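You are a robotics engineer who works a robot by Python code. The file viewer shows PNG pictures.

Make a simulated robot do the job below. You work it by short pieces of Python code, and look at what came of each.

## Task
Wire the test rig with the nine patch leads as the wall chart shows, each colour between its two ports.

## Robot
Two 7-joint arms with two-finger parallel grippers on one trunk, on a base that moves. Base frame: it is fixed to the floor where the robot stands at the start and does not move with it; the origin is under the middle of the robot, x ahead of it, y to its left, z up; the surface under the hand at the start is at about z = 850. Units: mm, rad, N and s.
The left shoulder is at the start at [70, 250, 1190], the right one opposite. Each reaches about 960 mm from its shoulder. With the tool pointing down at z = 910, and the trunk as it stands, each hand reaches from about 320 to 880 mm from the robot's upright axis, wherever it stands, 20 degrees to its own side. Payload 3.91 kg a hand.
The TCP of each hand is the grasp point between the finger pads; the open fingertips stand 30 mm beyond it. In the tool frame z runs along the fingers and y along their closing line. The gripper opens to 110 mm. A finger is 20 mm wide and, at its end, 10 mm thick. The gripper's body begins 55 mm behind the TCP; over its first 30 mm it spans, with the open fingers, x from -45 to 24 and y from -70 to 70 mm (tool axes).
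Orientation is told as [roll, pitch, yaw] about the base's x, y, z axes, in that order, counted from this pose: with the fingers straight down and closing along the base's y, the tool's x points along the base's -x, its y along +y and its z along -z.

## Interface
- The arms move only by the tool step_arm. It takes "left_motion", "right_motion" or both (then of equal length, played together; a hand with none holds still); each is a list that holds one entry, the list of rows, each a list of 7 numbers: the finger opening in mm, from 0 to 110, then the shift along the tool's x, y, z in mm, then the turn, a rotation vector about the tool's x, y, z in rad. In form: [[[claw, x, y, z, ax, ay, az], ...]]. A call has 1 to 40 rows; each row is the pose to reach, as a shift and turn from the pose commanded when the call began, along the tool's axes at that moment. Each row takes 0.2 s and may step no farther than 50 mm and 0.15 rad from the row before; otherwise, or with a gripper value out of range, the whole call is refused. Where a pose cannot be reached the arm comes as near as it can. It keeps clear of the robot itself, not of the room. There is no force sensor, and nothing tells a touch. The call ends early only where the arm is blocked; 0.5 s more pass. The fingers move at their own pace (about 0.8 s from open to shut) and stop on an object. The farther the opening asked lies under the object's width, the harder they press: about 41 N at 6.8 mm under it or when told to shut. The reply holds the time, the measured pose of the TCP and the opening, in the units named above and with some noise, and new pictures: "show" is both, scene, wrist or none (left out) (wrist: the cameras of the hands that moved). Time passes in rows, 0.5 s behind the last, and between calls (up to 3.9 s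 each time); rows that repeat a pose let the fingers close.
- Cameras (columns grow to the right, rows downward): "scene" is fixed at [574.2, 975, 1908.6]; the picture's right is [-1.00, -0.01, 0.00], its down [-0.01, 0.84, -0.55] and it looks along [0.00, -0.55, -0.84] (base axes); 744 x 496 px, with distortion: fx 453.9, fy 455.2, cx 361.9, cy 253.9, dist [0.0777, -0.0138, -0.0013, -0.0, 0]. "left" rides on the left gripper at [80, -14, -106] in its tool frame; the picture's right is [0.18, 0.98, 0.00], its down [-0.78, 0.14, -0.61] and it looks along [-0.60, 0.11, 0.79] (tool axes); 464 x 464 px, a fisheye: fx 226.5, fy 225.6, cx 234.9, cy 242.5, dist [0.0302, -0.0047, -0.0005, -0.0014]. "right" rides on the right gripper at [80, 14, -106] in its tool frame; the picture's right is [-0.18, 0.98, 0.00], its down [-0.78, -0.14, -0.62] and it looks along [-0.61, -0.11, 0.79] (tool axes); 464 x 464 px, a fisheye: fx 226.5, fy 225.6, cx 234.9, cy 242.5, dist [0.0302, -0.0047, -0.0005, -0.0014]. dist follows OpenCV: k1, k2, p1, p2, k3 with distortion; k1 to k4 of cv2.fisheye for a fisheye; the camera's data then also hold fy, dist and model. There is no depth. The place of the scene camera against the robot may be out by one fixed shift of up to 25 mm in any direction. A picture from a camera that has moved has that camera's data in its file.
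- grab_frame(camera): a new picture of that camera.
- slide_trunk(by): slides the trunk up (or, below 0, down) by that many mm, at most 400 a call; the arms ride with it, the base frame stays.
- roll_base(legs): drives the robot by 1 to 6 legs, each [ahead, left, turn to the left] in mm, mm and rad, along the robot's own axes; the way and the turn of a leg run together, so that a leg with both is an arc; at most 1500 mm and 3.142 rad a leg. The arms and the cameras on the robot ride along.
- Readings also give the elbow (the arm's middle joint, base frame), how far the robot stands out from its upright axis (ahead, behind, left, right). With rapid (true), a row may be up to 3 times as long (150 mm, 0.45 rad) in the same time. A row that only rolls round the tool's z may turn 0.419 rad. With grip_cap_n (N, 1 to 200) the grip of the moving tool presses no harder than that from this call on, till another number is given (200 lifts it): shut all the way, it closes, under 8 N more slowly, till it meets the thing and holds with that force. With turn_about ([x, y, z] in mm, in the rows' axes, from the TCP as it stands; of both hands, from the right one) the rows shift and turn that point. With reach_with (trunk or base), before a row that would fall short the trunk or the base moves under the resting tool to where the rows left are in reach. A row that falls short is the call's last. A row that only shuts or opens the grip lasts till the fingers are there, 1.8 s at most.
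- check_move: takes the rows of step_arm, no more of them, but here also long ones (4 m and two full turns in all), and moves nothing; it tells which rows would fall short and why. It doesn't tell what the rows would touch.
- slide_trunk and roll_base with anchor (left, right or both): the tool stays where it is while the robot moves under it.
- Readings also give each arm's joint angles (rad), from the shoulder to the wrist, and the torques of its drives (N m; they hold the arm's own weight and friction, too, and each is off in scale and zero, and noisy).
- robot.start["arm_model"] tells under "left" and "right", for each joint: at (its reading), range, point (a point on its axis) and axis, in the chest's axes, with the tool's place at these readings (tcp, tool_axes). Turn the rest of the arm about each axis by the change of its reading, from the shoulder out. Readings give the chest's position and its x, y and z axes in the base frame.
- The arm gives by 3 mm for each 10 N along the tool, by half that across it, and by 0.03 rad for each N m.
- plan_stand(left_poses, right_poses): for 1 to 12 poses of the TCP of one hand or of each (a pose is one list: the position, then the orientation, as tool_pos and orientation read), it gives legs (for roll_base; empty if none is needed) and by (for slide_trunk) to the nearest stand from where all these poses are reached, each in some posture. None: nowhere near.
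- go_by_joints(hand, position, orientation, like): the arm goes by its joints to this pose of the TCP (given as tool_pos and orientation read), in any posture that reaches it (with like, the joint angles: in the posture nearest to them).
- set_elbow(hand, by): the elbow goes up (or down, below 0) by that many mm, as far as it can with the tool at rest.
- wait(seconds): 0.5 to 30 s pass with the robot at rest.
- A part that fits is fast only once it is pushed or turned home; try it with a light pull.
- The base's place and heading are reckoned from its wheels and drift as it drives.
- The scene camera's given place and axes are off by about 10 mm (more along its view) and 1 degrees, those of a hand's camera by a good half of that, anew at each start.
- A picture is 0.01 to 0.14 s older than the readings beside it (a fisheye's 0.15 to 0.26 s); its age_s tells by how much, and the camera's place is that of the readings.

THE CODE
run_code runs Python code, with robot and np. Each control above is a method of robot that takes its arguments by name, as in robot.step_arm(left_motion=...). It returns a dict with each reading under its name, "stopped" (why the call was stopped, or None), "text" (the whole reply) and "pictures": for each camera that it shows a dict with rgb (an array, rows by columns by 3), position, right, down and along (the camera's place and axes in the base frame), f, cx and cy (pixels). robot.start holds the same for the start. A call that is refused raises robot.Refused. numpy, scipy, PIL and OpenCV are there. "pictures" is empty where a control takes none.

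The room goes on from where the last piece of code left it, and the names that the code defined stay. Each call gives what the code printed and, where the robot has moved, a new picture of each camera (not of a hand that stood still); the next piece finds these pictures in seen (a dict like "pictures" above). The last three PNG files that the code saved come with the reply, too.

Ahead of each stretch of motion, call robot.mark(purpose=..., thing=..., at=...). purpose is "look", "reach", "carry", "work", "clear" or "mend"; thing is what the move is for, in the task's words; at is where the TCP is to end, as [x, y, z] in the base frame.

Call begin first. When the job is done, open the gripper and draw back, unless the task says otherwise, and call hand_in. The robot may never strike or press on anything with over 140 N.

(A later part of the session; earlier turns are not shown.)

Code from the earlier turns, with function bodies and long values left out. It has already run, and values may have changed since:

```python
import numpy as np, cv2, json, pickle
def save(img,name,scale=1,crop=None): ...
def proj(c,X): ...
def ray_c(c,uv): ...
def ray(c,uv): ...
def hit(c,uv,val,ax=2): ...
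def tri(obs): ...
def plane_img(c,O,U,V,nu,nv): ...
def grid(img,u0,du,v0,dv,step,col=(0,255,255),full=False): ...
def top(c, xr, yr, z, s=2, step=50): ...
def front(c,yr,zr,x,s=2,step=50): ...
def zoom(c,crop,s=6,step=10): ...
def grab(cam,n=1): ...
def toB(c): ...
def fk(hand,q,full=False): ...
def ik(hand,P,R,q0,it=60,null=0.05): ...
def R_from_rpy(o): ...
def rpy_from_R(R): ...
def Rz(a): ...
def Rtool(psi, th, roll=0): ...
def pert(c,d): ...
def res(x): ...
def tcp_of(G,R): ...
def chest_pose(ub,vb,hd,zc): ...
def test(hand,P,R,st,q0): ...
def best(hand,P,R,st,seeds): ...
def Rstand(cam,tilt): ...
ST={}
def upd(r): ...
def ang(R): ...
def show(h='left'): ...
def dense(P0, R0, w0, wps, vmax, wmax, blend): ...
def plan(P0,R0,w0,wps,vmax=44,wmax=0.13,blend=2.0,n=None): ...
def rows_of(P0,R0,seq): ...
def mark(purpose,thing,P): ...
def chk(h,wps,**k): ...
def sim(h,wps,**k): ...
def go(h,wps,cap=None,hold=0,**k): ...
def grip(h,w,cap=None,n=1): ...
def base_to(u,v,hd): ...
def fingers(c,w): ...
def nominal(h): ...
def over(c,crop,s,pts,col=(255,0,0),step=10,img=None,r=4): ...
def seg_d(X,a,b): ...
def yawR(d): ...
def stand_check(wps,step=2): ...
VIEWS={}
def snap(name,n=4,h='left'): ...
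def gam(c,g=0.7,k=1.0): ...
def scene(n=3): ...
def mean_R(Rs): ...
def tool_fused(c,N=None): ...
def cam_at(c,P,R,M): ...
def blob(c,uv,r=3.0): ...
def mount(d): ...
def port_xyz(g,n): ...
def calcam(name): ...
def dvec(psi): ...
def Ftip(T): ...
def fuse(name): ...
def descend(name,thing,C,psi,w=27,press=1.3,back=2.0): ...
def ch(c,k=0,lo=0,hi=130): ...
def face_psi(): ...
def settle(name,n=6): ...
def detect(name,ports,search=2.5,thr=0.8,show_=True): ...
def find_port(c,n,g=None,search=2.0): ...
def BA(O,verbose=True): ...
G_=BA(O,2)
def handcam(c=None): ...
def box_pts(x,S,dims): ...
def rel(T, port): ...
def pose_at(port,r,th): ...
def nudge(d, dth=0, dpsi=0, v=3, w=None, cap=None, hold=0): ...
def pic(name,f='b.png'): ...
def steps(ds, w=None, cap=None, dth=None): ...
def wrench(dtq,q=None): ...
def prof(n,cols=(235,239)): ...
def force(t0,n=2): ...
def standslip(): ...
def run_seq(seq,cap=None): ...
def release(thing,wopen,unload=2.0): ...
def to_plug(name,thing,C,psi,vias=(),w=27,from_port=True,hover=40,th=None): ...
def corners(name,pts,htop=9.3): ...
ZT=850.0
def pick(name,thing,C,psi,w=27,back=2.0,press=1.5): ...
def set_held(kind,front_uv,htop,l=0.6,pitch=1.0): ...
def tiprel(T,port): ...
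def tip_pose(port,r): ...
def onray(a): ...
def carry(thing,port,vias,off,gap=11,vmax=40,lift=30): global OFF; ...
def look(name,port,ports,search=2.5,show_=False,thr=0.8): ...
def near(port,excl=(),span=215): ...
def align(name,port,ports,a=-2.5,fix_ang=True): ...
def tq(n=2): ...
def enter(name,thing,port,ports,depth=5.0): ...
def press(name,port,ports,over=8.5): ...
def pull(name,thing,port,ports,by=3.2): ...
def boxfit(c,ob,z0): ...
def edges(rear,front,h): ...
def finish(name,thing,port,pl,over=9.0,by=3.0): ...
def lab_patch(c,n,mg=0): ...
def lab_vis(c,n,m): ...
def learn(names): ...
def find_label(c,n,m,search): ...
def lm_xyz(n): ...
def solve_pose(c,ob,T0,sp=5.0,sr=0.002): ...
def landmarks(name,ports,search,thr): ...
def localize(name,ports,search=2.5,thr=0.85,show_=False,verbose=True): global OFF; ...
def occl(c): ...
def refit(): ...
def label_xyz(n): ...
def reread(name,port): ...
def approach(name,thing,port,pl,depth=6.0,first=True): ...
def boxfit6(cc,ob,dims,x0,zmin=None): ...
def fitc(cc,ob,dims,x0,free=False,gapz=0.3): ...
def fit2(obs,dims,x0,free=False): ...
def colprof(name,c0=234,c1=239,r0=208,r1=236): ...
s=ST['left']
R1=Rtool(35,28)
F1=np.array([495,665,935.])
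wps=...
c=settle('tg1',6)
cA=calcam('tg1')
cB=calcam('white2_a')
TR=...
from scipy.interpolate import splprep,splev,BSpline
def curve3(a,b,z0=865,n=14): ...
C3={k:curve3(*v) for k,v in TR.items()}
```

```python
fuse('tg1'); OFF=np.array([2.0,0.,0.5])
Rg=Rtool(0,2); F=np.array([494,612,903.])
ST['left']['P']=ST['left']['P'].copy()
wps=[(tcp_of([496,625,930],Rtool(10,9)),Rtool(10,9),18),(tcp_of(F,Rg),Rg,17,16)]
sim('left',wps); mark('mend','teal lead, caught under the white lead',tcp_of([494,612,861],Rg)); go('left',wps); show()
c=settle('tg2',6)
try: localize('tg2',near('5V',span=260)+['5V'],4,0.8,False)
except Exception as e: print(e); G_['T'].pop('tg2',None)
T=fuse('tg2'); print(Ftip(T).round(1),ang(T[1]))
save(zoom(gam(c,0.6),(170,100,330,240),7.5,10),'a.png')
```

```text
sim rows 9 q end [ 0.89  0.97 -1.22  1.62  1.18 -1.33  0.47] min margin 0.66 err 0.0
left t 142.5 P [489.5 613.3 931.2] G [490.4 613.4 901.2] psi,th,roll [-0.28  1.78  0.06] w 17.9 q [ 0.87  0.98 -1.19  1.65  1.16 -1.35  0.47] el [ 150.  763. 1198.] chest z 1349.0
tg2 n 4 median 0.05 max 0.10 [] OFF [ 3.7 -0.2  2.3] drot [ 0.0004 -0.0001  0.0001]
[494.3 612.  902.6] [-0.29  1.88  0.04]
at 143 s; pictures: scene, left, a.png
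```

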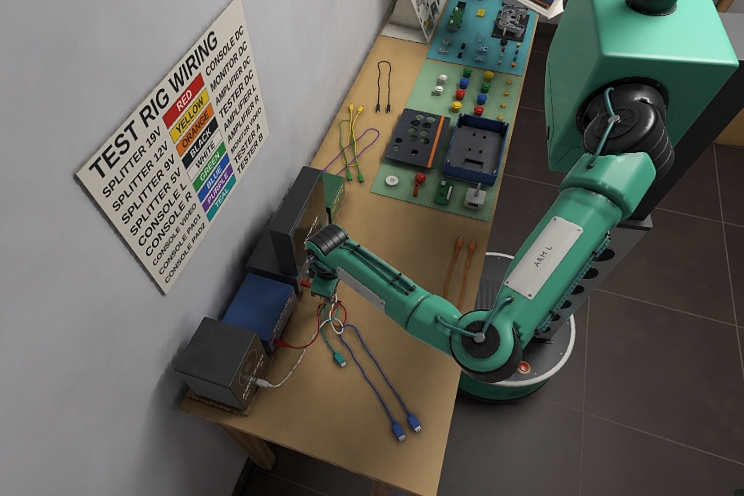

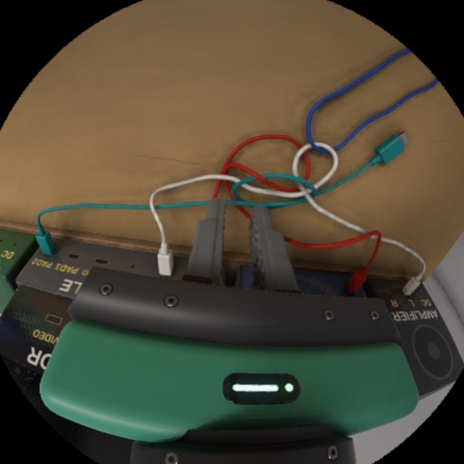

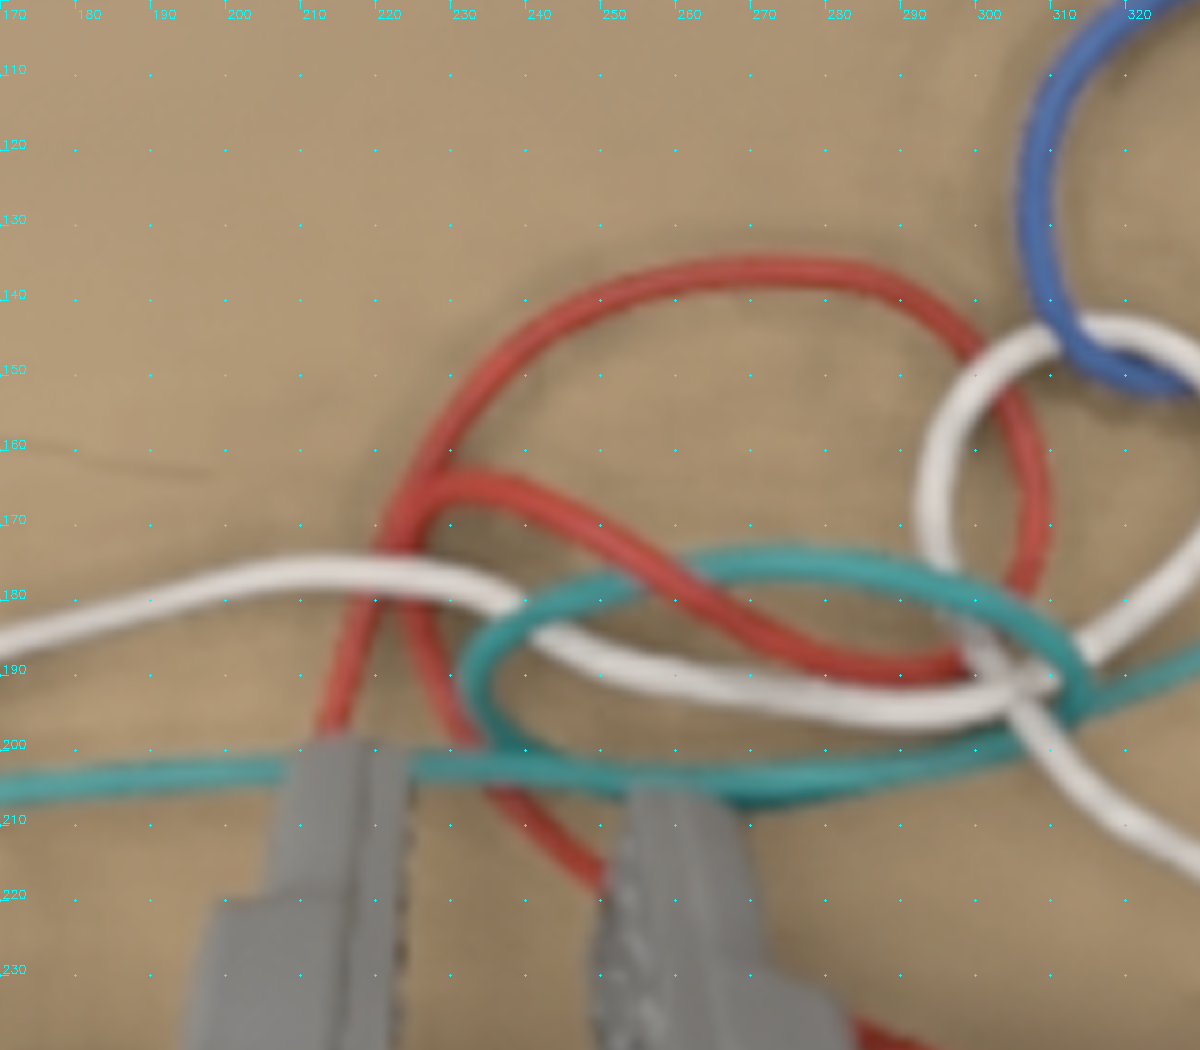

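```python
cA=calcam('tg2'); cB=calcam('white2_a')
tt=[(171,205),(190,203.5),(208,202.5),(226,202.3),(240,202.5),(255,204),(272,204),(290,202),(303,199),(312,196),(314,192),(311,186),(303,181),(290,176.5),(275,174.5),(262,176),(250,179),(241,182),(235,186),(233,191),(235,197),(240,202),(255,205.5),(272,206.5),(300,200),(316,193.5),(329,188)]
tb=[(270,163.5),(290,166)]+TR['teal'][1]
v=curve3(tt,tb); print(v[::4].round(1))
ww=[(329,216),(318,208),(309,199),(303,190),(297,179),(294.5,167),(297,156),(305,148),(317,143.5),(329,149),(338,160),(330,174),(322,182),(312,190),(300,194),(285,194.5),(268,192.5),(252,189),(242,184),(235,179.5),(222,176.5),(208,176.5),(190,180),(171,185.5)]
v=curve3(ww,TR['white'][1][2:]+[(300,141.5),(280,138.5)]); print(v[88::5].round(1))
rr=[(250,217),(240,209),(231,198),(226,187),(224,176),(226,167),(232,164.5),(242,167),(254,173.5),(265,181),(277,187),(288,189.5),(298,188)]
v=curve3(rr,TR['red'][1][8:21]); print(v[::10].round(1))
```

```text
[[512.6 559.8 873.    6. ]
 [515.6 565.7 865.    6. ]
 [518.  572.4 858.    1. ]
 [516.8 580.1 857.    0.7]
 [514.3 587.9 858.5   0.4]
 [511.7 595.5 860.5   0.1]
 [508.9 602.9 863.    0.7]
 [507.8 610.3 863.    0.2]
 [506.5 617.7 863.5   0.6]
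 [505.1 625.  864.5   0.7]
 [503.9 632.4 865.    0.5]
 [502.3 639.6 866.    0.2]
 [500.2 646.6 867.    0.2]
 [497.5 653.4 868.    0.4]
 [493.6 659.4 870.    0.3]
 [489.1 665.2 872.    0.2]
 [484.2 671.  874.5   0.6]
 [475.2 669.  881.5   0.4]
 [471.  664.  879.5   1. ]
 [469.6 657.1 878.5   0.6]
 [468.3 649.6 880.    0.2]
 [468.1 642.8 880.5   0.3]
 [468.7 636.3 881.    0.7]
 [470.8 630.5 879.5   0.8]
 [474.3 625.1 876.5   0.1]
 [478.5 619.6 874.    0.2]
 [484.1 614.4 870.    0.7]
 [491.  610.  866.    1. ]
 [500.7 611.  861.5   1.4]
 [509.9 617.5 855.5   2.7]
 [513.1 625.7 853.    0.3]
 [513.  634.1 852.5   0.8]
 [513.9 643.1 849.5   0.2]
 [513.1 651.6 848.    0.8]
 [510.3 659.4 848.    0.4]
 [506.5 666.8 848.    0.6]
 [501.7 673.7 848.5   0.8]
 [496.2 680.1 849.5   0.9]
 [491.3 687.2 848.5   1. ]
 [485.6 693.2 849.5   0.4]]
[[479.3 664.2 878.5   0.4]
 [481.9 656.6 880.    0.5]
 [483.8 649.2 879.    0.6]
 [485.9 642.  876.5   0.3]
 [487.4 634.7 874.5   0.2]
 [487.8 627.2 873.    0.4]
 [486.8 619.8 871.5   0.2]
 [484.5 612.5 870.    0.3]
 [483.5 605.3 867.    0.4]
 [483.9 597.6 865.5   0.3]
 [486.5 589.7 862.5   0.2]
 [490.8 581.6 858.    0.8]
 [495.3 573.3 855.    0.2]
 [496.2 566.2 860.5   6. ]
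 [496.1 559.8 868.    6. ]]
[[515.4 627.8 870.    0.7]
 [511.9 621.  869.    0. ]
 [510.5 615.3 862.5   0.1]
 [505.8 609.9 860.    0.2]
 [499.8 605.3 858.5   0.1]
 [493.2 601.9 857.    0.2]
 [484.3 599.8 858.5   0. ]
 [474.7 601.1 865.    0.3]
 [470.4 607.1 871.5   0.2]
 [469.8 613.  875.    0.3]
 [471.9 619.1 875.5   0.1]
 [475.9 625.8 873.    0.2]
 [479.4 632.6 872.    0.1]
 [479.7 638.3 876.5   0.2]
 [480.  644.7 878.    0.2]
 [479.7 651.8 877.    0.4]]
at 143 s; pictures: none, as the robot has not moved
```

```python
Rg=Rtool(0,1); F=np.array([495.3,610.8,862.8])
mark('mend','teal lead, caught under the white lead',tcp_of(F,Rg))
go('left',[(tcp_of(F+[0,0,16],Rg),Rg,14,14),(tcp_of(F,Rg),Rg,14,7)]); show()
c=snap('tg3',6)
try: localize('tg3',near('5V',span=260)+['5V'],4,0.8,False)
except Exception as e: print(e); G_['T'].pop('tg3',None)
T=fuse('tg3'); print(Ftip(T).round(1),ang(T[1]))
save(zoom(gam(c,0.6),(195,160,295,250),12,10),'a.png')
```

```text
left t 144.4 P [491.7 611.3 891.9] G [492.2 611.2 861.9] psi,th,roll [ 0.23  1.03 -0.23] w 15.4 q [ 0.83  0.94 -1.21  1.57  1.14 -1.3   0.46] el [ 157.  751. 1184.] chest z 1349.0
tg3 n 4 median 0.04 max 0.07 [] OFF [ 3.4 -1.   1.1] drot [ 0.0006 -0.0001 -0.0009]
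[495.2 610.3 863.7] [ 0.24  1.05 -0.12]
at 144 s; pictures: scene, left, a.png
```

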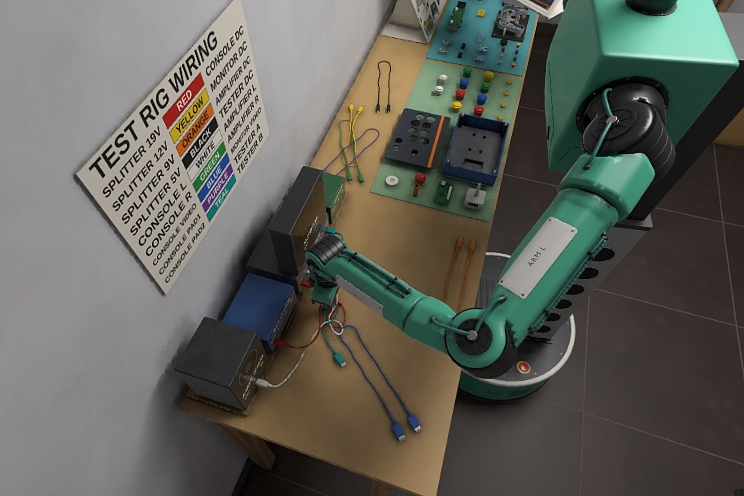

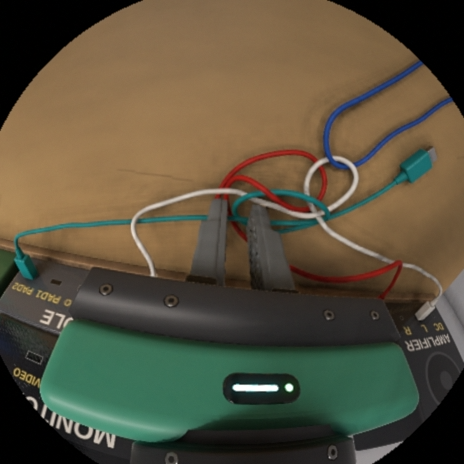

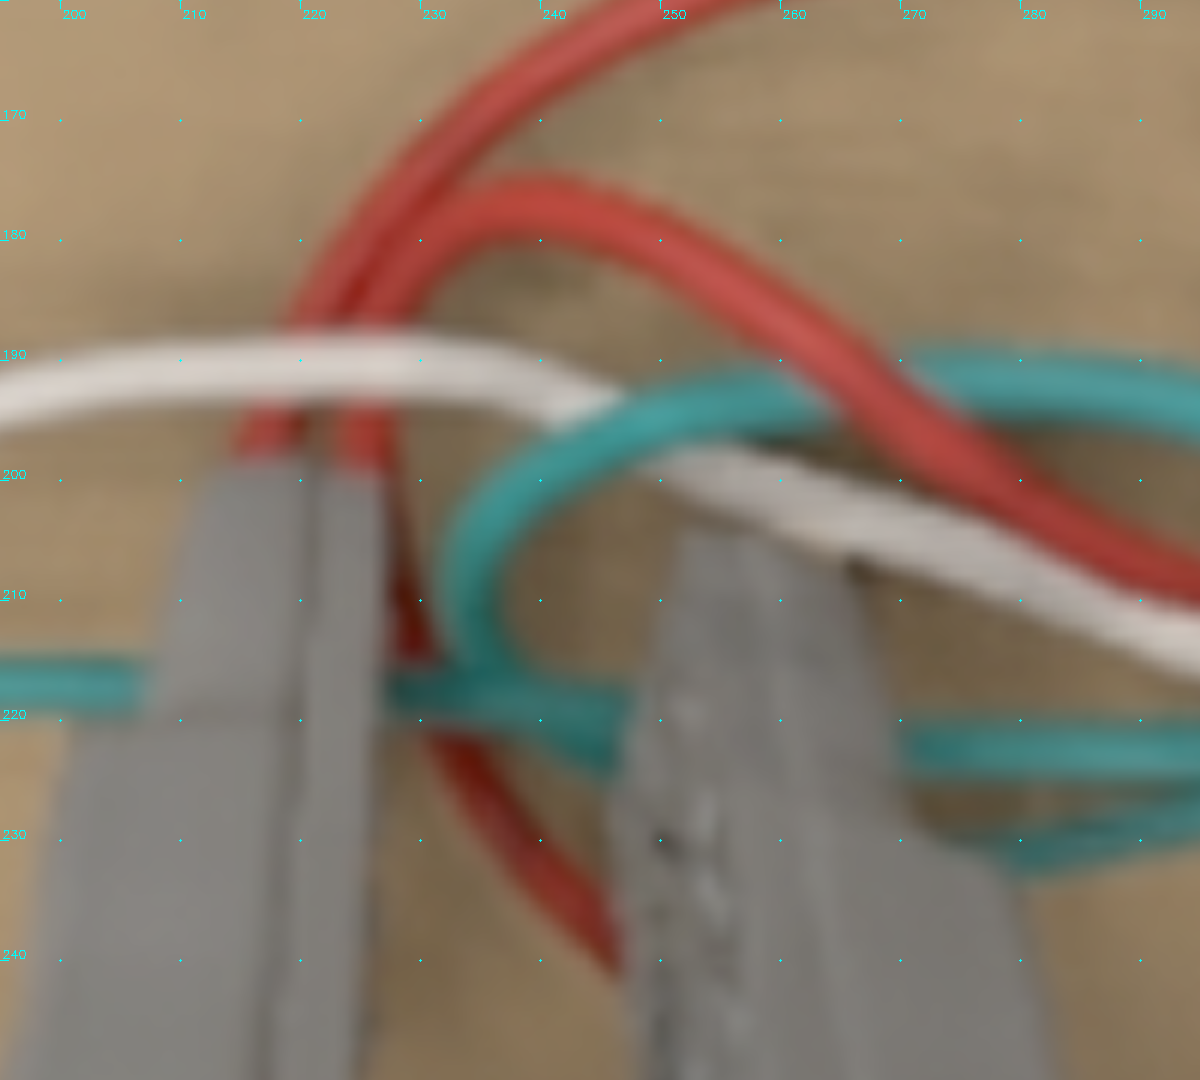

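```python
c3=calcam('tg3'); X=np.array([[468.7,636.3,881],[474.3,625.1,876.5],[478.5,619.6,874],[484.1,614.4,870],[491,610,866],[500.7,611,861.5],[507.8,610.3,863],[506.5,617.7,863.5],[487.8,627.2,873],[486.8,619.8,871.5],[483.5,605.3,867],[499.8,605.3,858.5]])
T=G_['T']['tg3']; tipc=[Ftip(T)+T[1]@np.array([x,y,0]) for x in(10,0,-10) for y in(-7.7,7.7)]
print(proj(c3,X).round(1)); print(proj(c3,tipc).round(1))
save(over(gam(VIEWS['tg3'],0.6),(195,160,295,250),12,proj(c3,np.r_[X,tipc]),step=10),'a.png')
```

```text
[[289.1 199.6]
 [267.4 200.7]
 [256.5 203.1]
 [246.1 206.2]
 [237.3 211. ]
 [236.  219.4]
 [233.2 228.5]
 [243.7 229. ]
 [264.5 216.7]
 [253.5 212.3]
 [232.3 200.9]
 [228.4 214.9]]
[[227.8 200. ]
 [250.6 203.6]
 [225.4 212.7]
 [247.5 216.1]
 [223.3 224.7]
 [244.6 227.9]]
at 144 s; pictures: a.png
```

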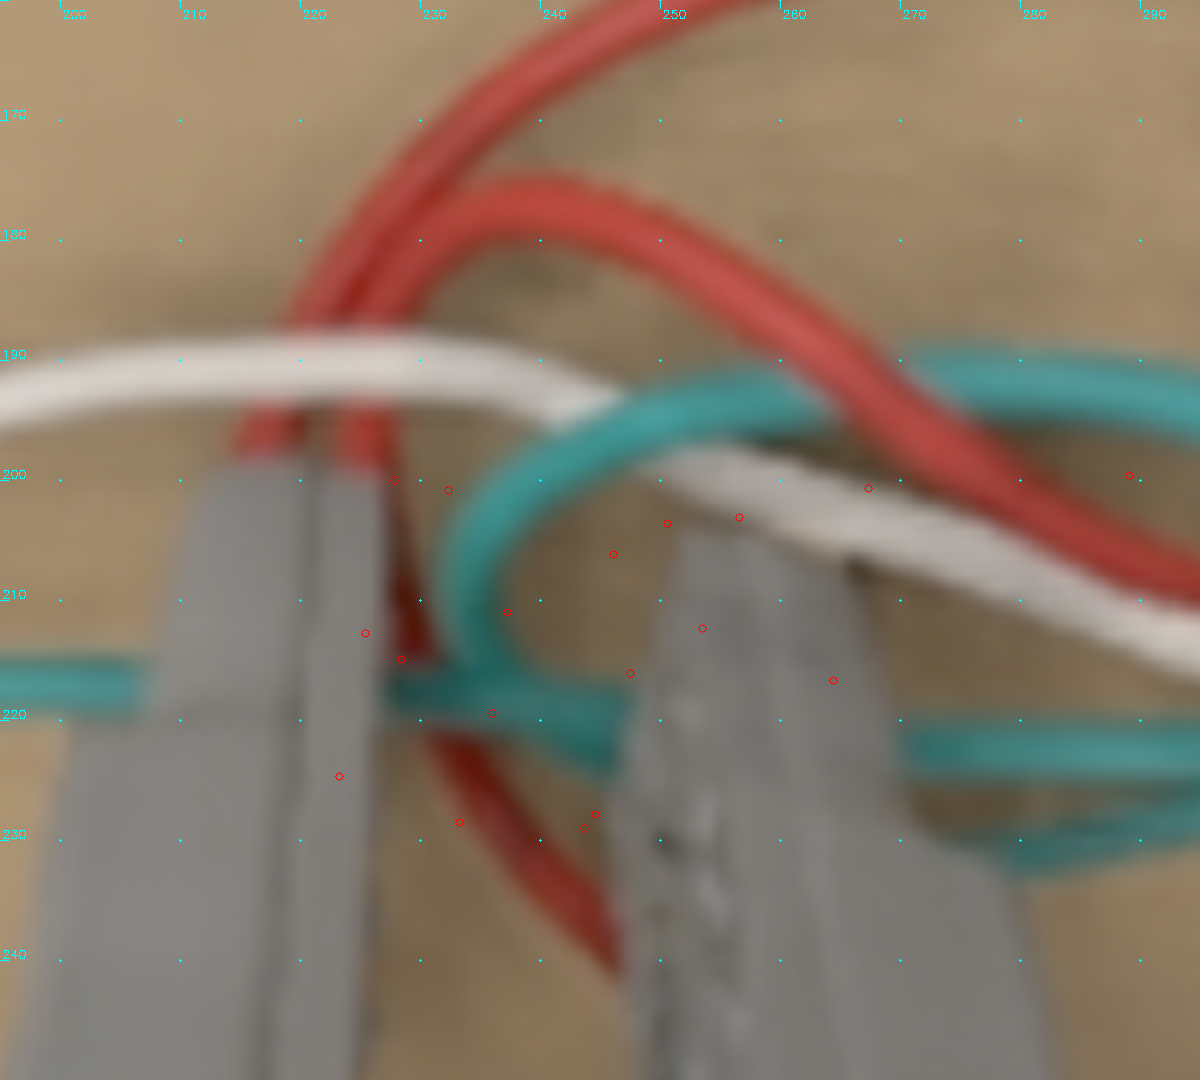

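```python
cA=calcam('tg2'); cB=calcam('tg1')
v=curve3(tt[2:],[(150,97),(160,101)]+TR['teal'][0]); print(v[::5].round(1))
save(zoom(gam(VIEWS['white2_e'],0.6),(310,85,464,230),7.5,10),'a.png')
save(zoom(gam(VIEWS['tg3'],0.6),(110,130,370,290),5,10),'b.png')
```

```text
[[510.7 590.2 864.    0.4]
 [507.6 598.4 867.    0.5]
 [506.3 606.5 866.5   0.6]
 [501.3 613.8 873.    0.2]
 [502.3 622.2 870.    0.1]
 [503.7 631.1 866.5   0.3]
 [502.9 639.5 865.5   0.7]
 [497.3 645.5 872.    0.6]
 [494.5 653.2 872.    0. ]
 [491.4 660.7 872.    0.5]
 [487.7 668.2 872.5   0.8]
 [480.3 671.9 876.5   0.6]
 [472.  665.6 881.    0.6]
 [473.6 662.8 868.5   0.5]
 [468.8 651.1 878.    0.1]
 [468.4 643.1 879.5   0.4]
 [469.  635.5 881.    0.1]
 [470.5 628.5 882.    0.6]
 [475.2 622.9 877.    0.3]
 [481.2 617.3 871.5   1.1]
 [487.5 611.4 868.5   0.6]
 [499.8 610.2 858.5   2.7]
 [512.5 617.  849.5   1.6]
 [515.9 625.9 848.    1.4]
 [513.5 634.7 851.5   0.3]
 [514.5 644.8 848.    0.2]
 [512.5 653.8 848.    1.1]
 [509.  662.4 848.    1.6]
 [504.3 670.5 848.    1.4]
 [498.8 678.2 848.    0.5]
 [492.5 685.2 849.    0.4]
 [485.7 691.5 851.    0.9]]
at 144 s; pictures: a.png, b.png
```

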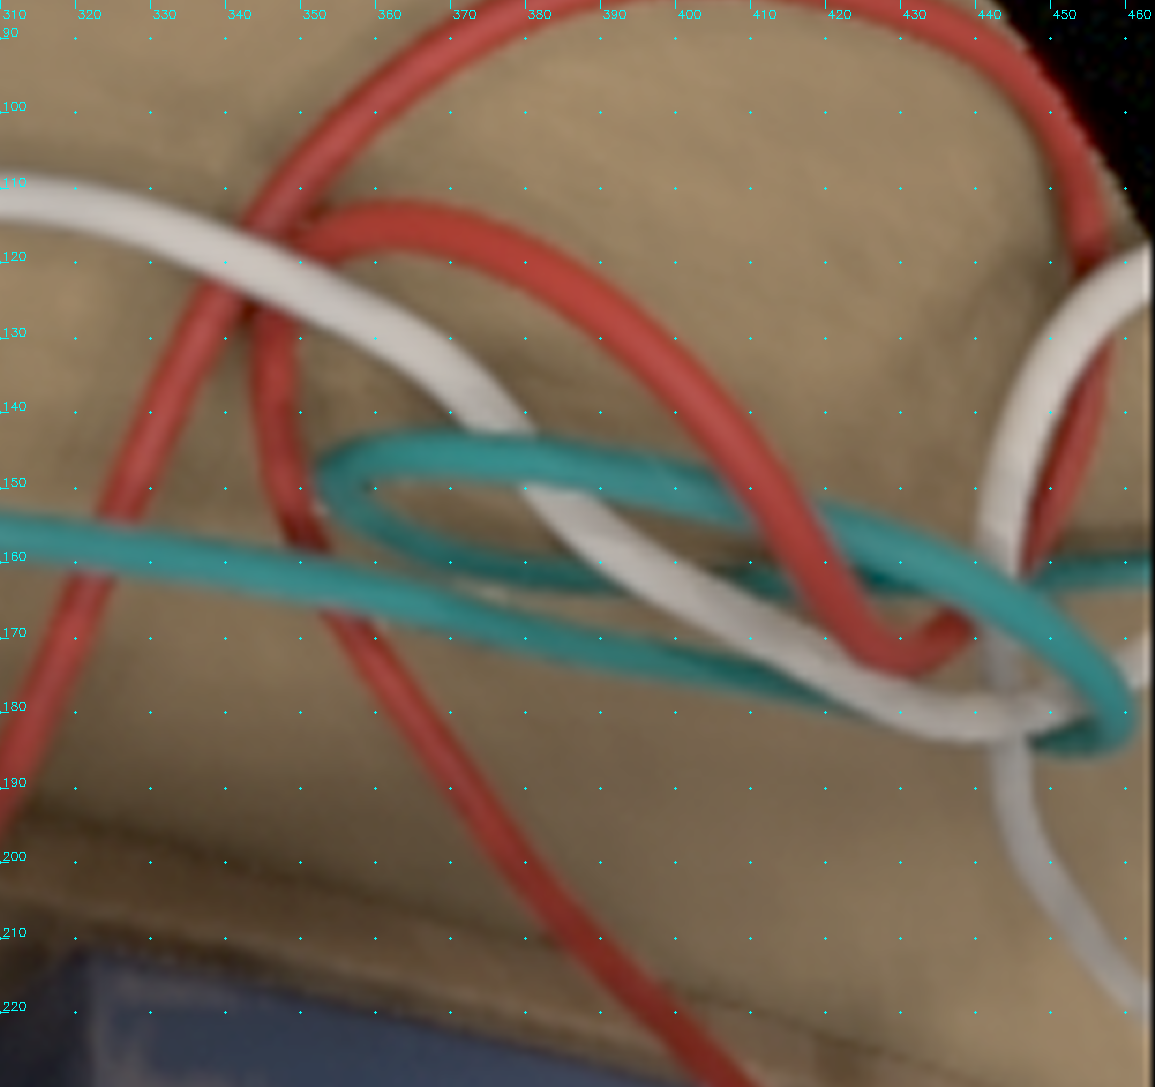

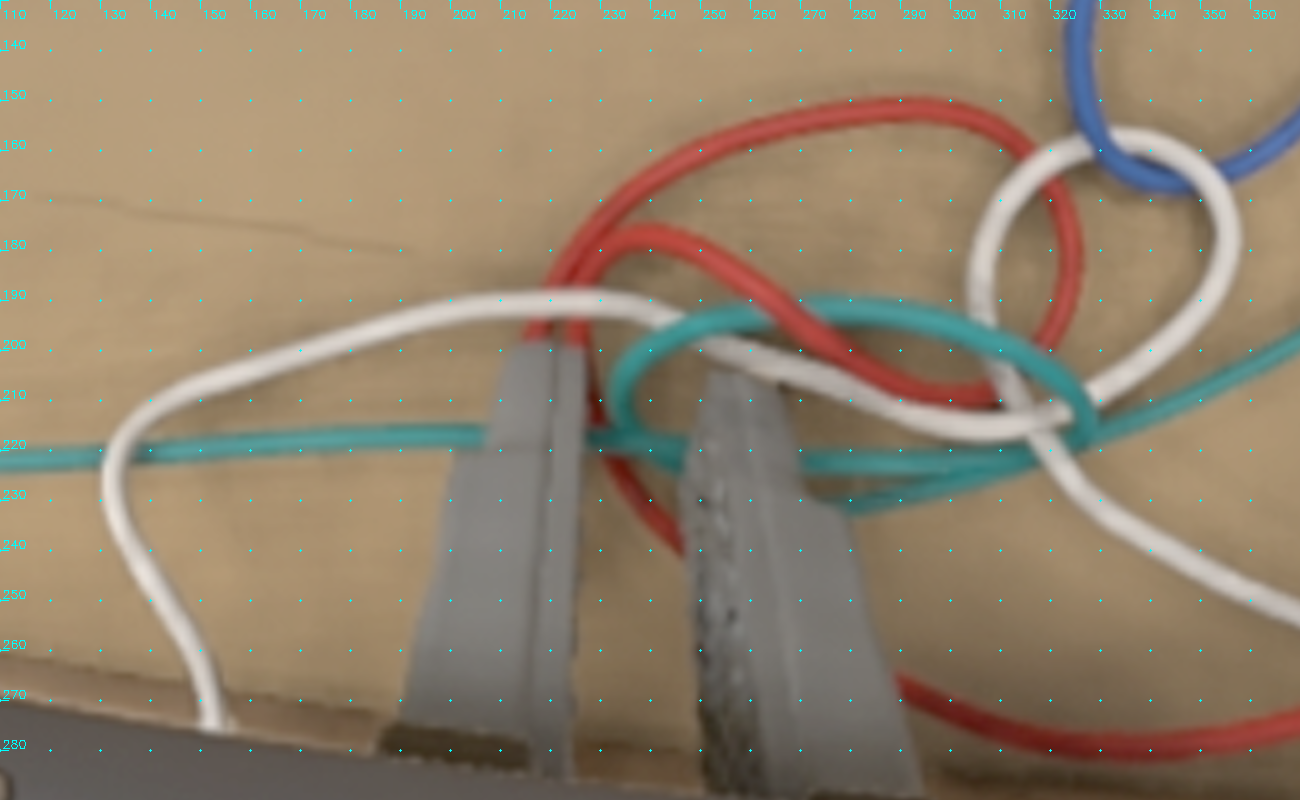

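```python
Rg=Rtool(0,4); F=np.array([492.3,610.0,860.0])
go('left',[(tcp_of(F,Rg),Rg,14)],vmax=3)
grip('left',0,cap=12); c=settle('tg4',6)
try: localize('tg4',near('5V',span=260)+['5V'],4,0.8,False)
except Exception as e: print(e); G_['T'].pop('tg4',None)
T=fuse('tg4'); print(Ftip(T).round(1),ang(T[1]),ST['left']['w'])
save(zoom(gam(c,0.6),(195,160,295,250),12,10),'a.png')
```

```text
tg4 n 4 median 0.06 max 0.08 [] OFF [3.3 0.3 1.1] drot [0.0061 0.0001 0.0002]
[491.7 611.  860.1] [0.02 3.8  0.44] 3.0
at 148 s; pictures: scene, left, a.png
```

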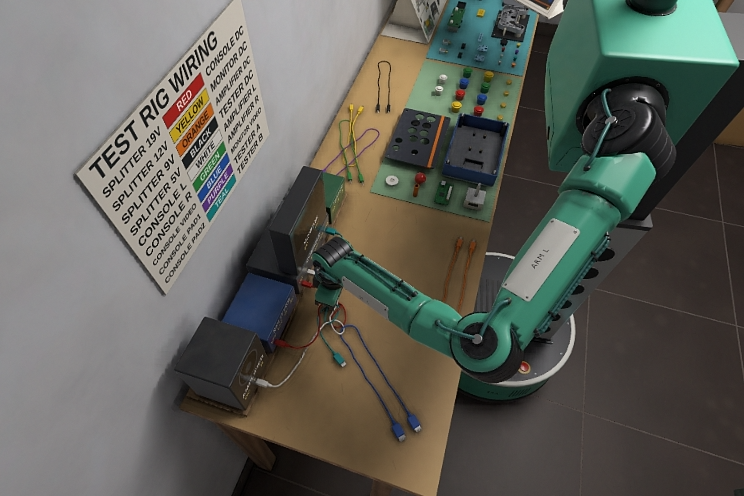

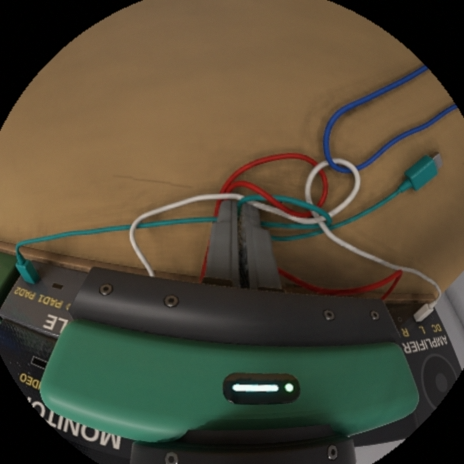

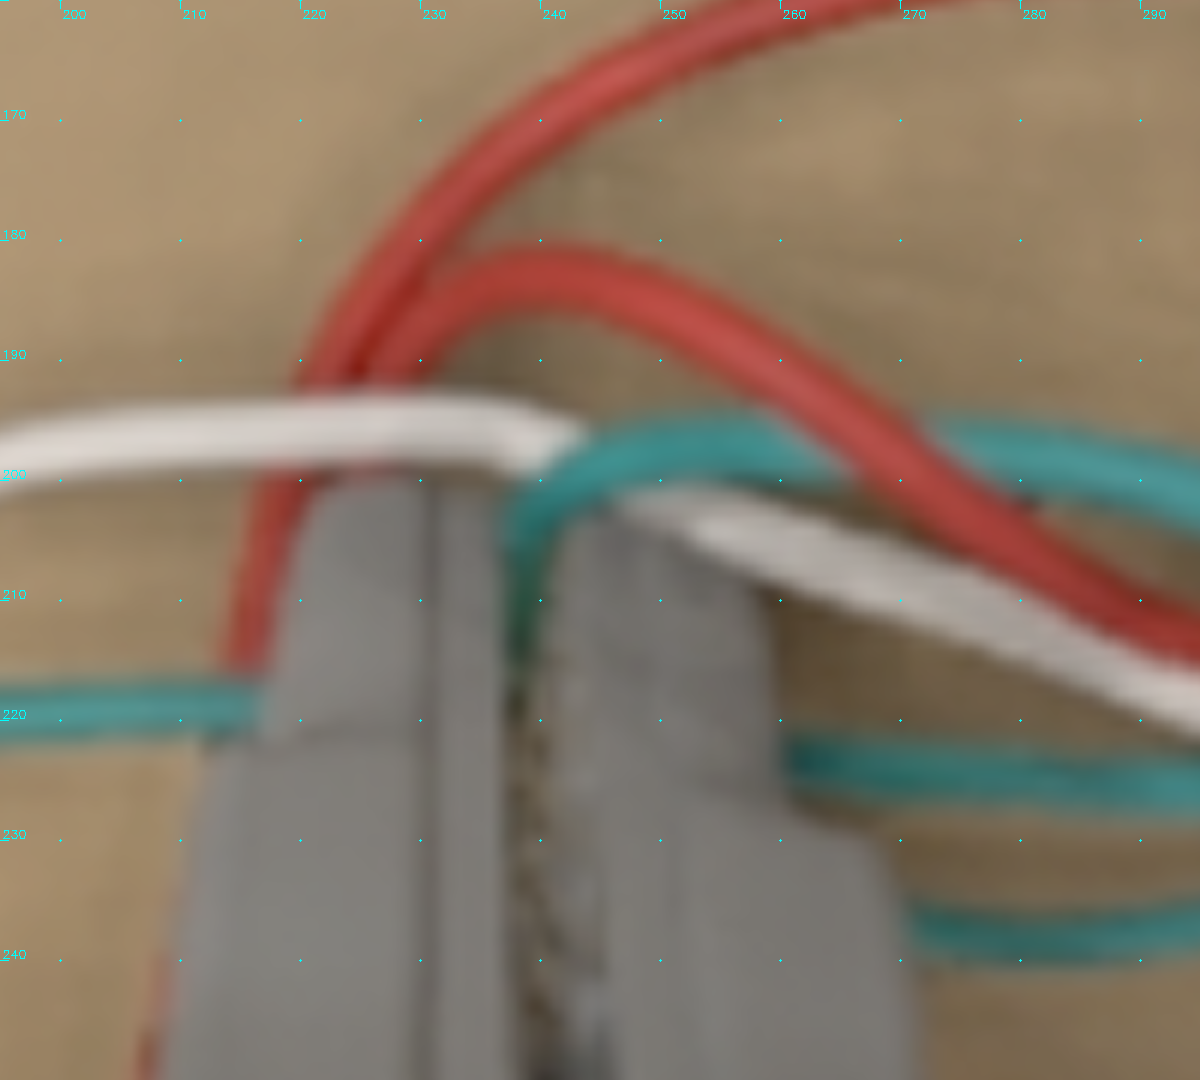

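```python
t0=tq(); 
def tstep(name,wps,vmax=14,crop=(60,20,440,300)):
    go('left',wps,vmax=vmax); c=settle(name,4); T=fuse(name); print(Ftip(T).round(1),ang(T[1]),'w',ST['left']['w'],'force',force(t0))
    save(zoom(gam(c,0.6),crop,3.4,0),'a.png')
    S=scene(3); p=proj(S,[[490,620,900]])[0].round().astype(int); save(zoom(gam(S),(p[0]-75,p[1]-80,p[0]+75,p[1]+90),6,0),'b.png')
mark('mend','teal lead, caught under the white lead',[460,590,1080])
Rg=Rtool(0,4)
tstep('tg5',[(tcp_of([487,609,885],Rg),Rg,0,8),(tcp_of([480,610,930],Rg),Rg,0)])
```

```text
[476.5 609.7 927.4] [-0.09  3.79 -0.26] w 2.7 force [ 0.1 -1.1  0.8]
at 151 s; pictures: scene, left, a.png, b.png
```

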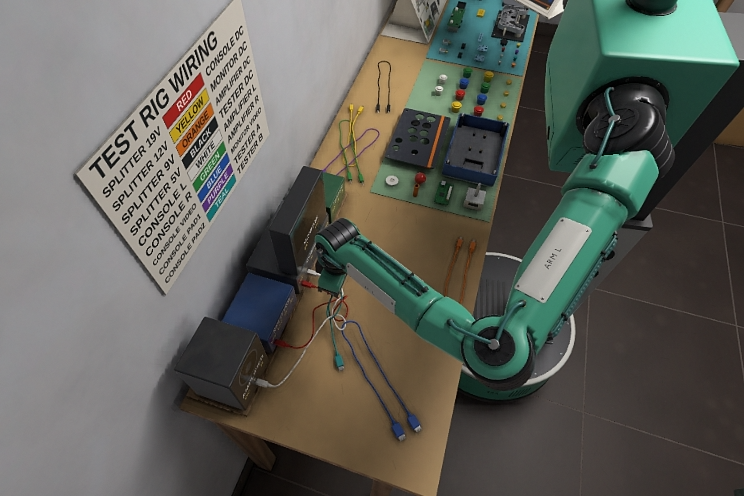

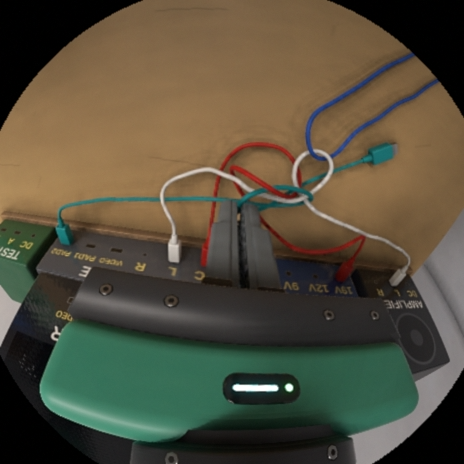

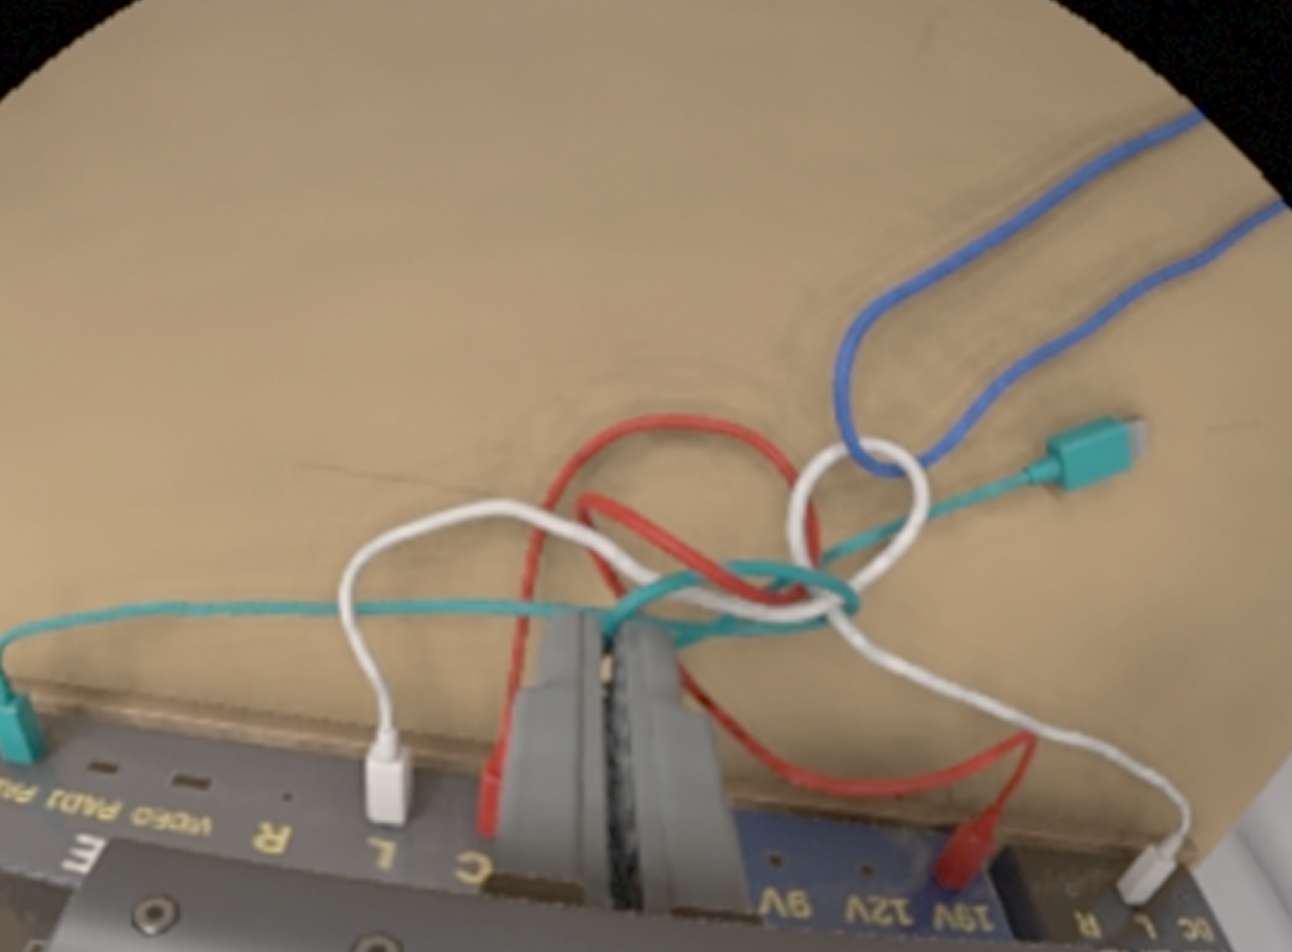

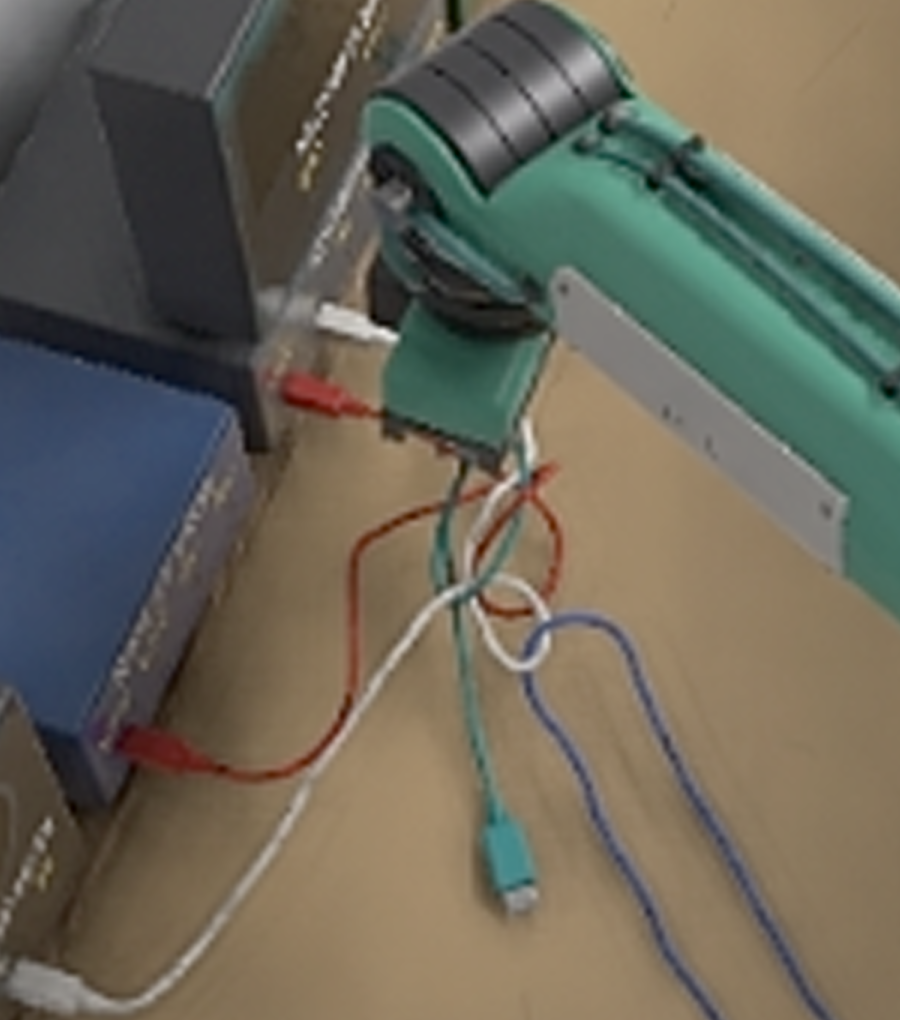

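```python
tstep('tg6',[(tcp_of([462,590,985],Rg),Rg,0)])
```

```text
[463.2 591.5 986.6] [-0.05  4.29 -0.15] w 2.5 force [ 0.2 -1.2  0.1]
at 153 s; pictures: scene, left, a.png, b.png
```

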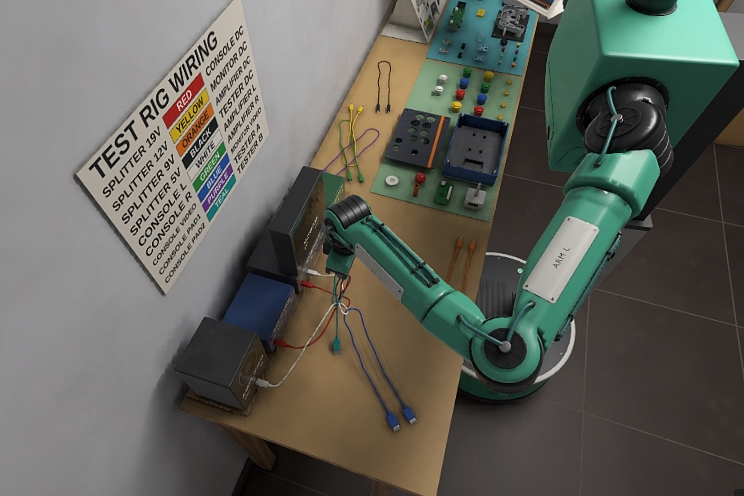

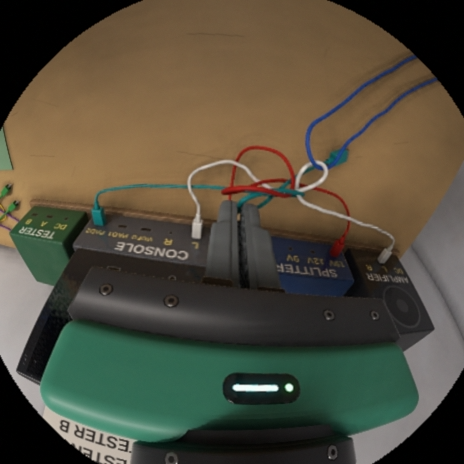

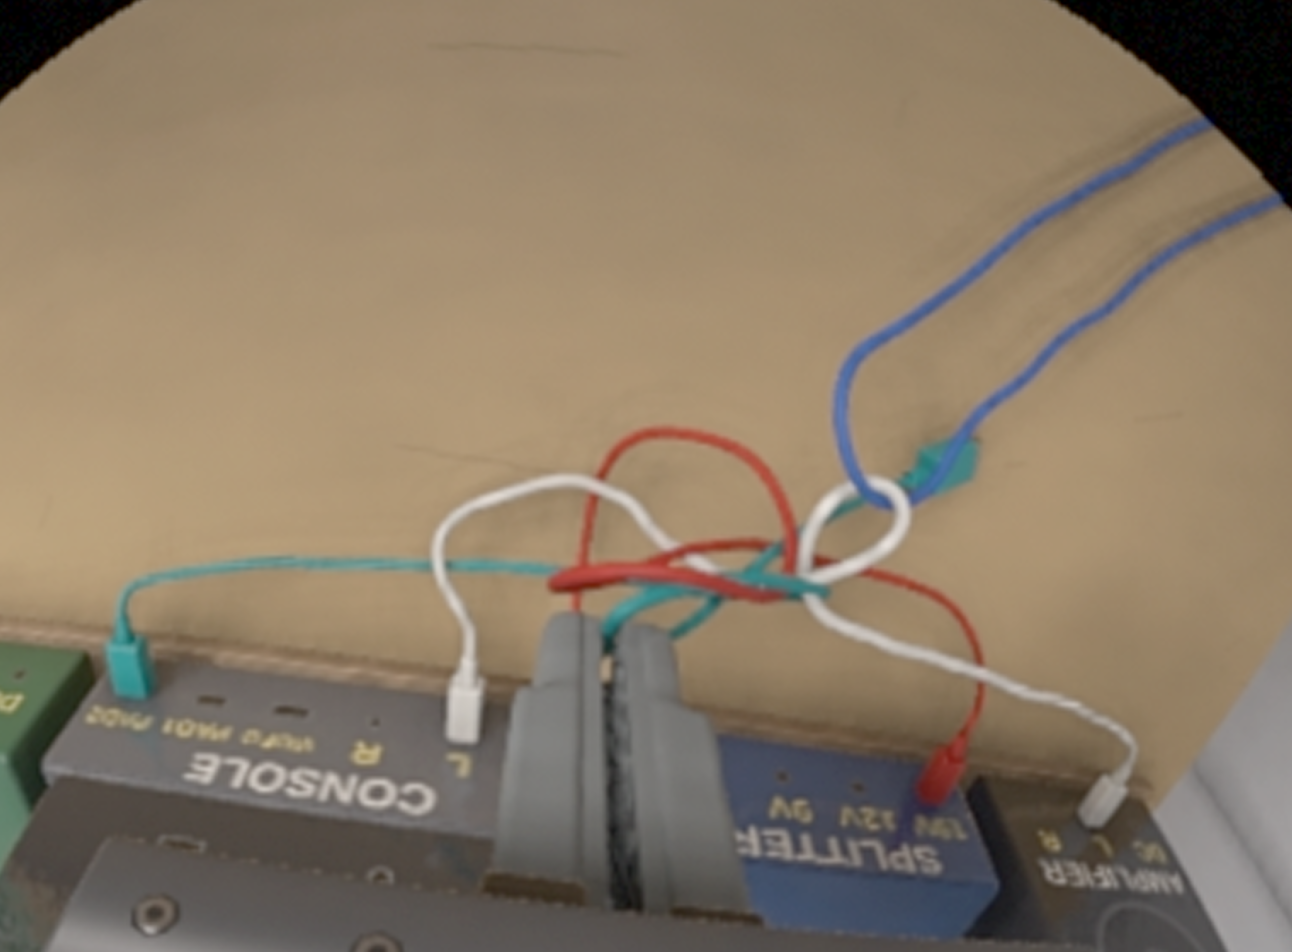

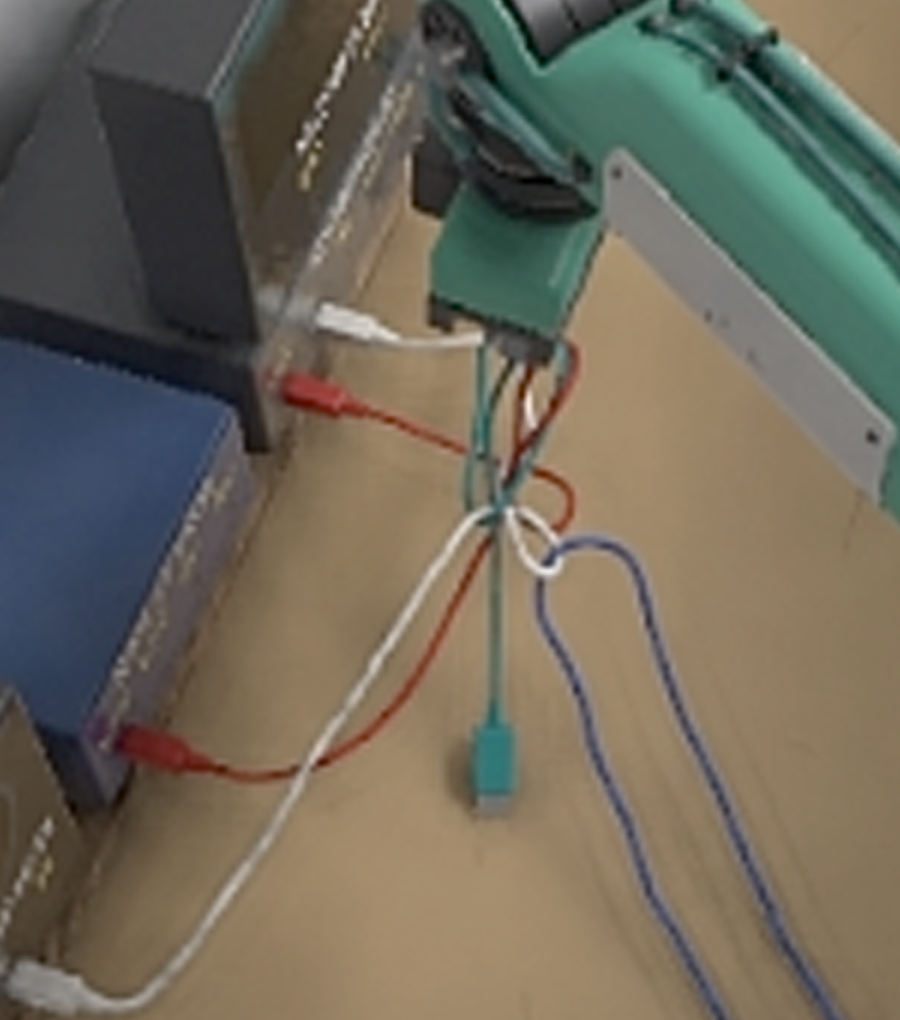

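```python
save(zoom(gam(VIEWS['tg6'],0.6),(205,135,355,235),8,10),'a.png')
S=scene(6); p=proj(S,[[475,640,920]])[0].round().astype(int); save(zoom(gam(S),(p[0]-35,p[1]-45,p[0]+35,p[1]+60),11,10),'b.png'); print(p, S['position'])
```

```text
[331 303] [ 272.00313838 1099.49405691 1894.38835866]
at 153 s; pictures: a.png, b.png
```

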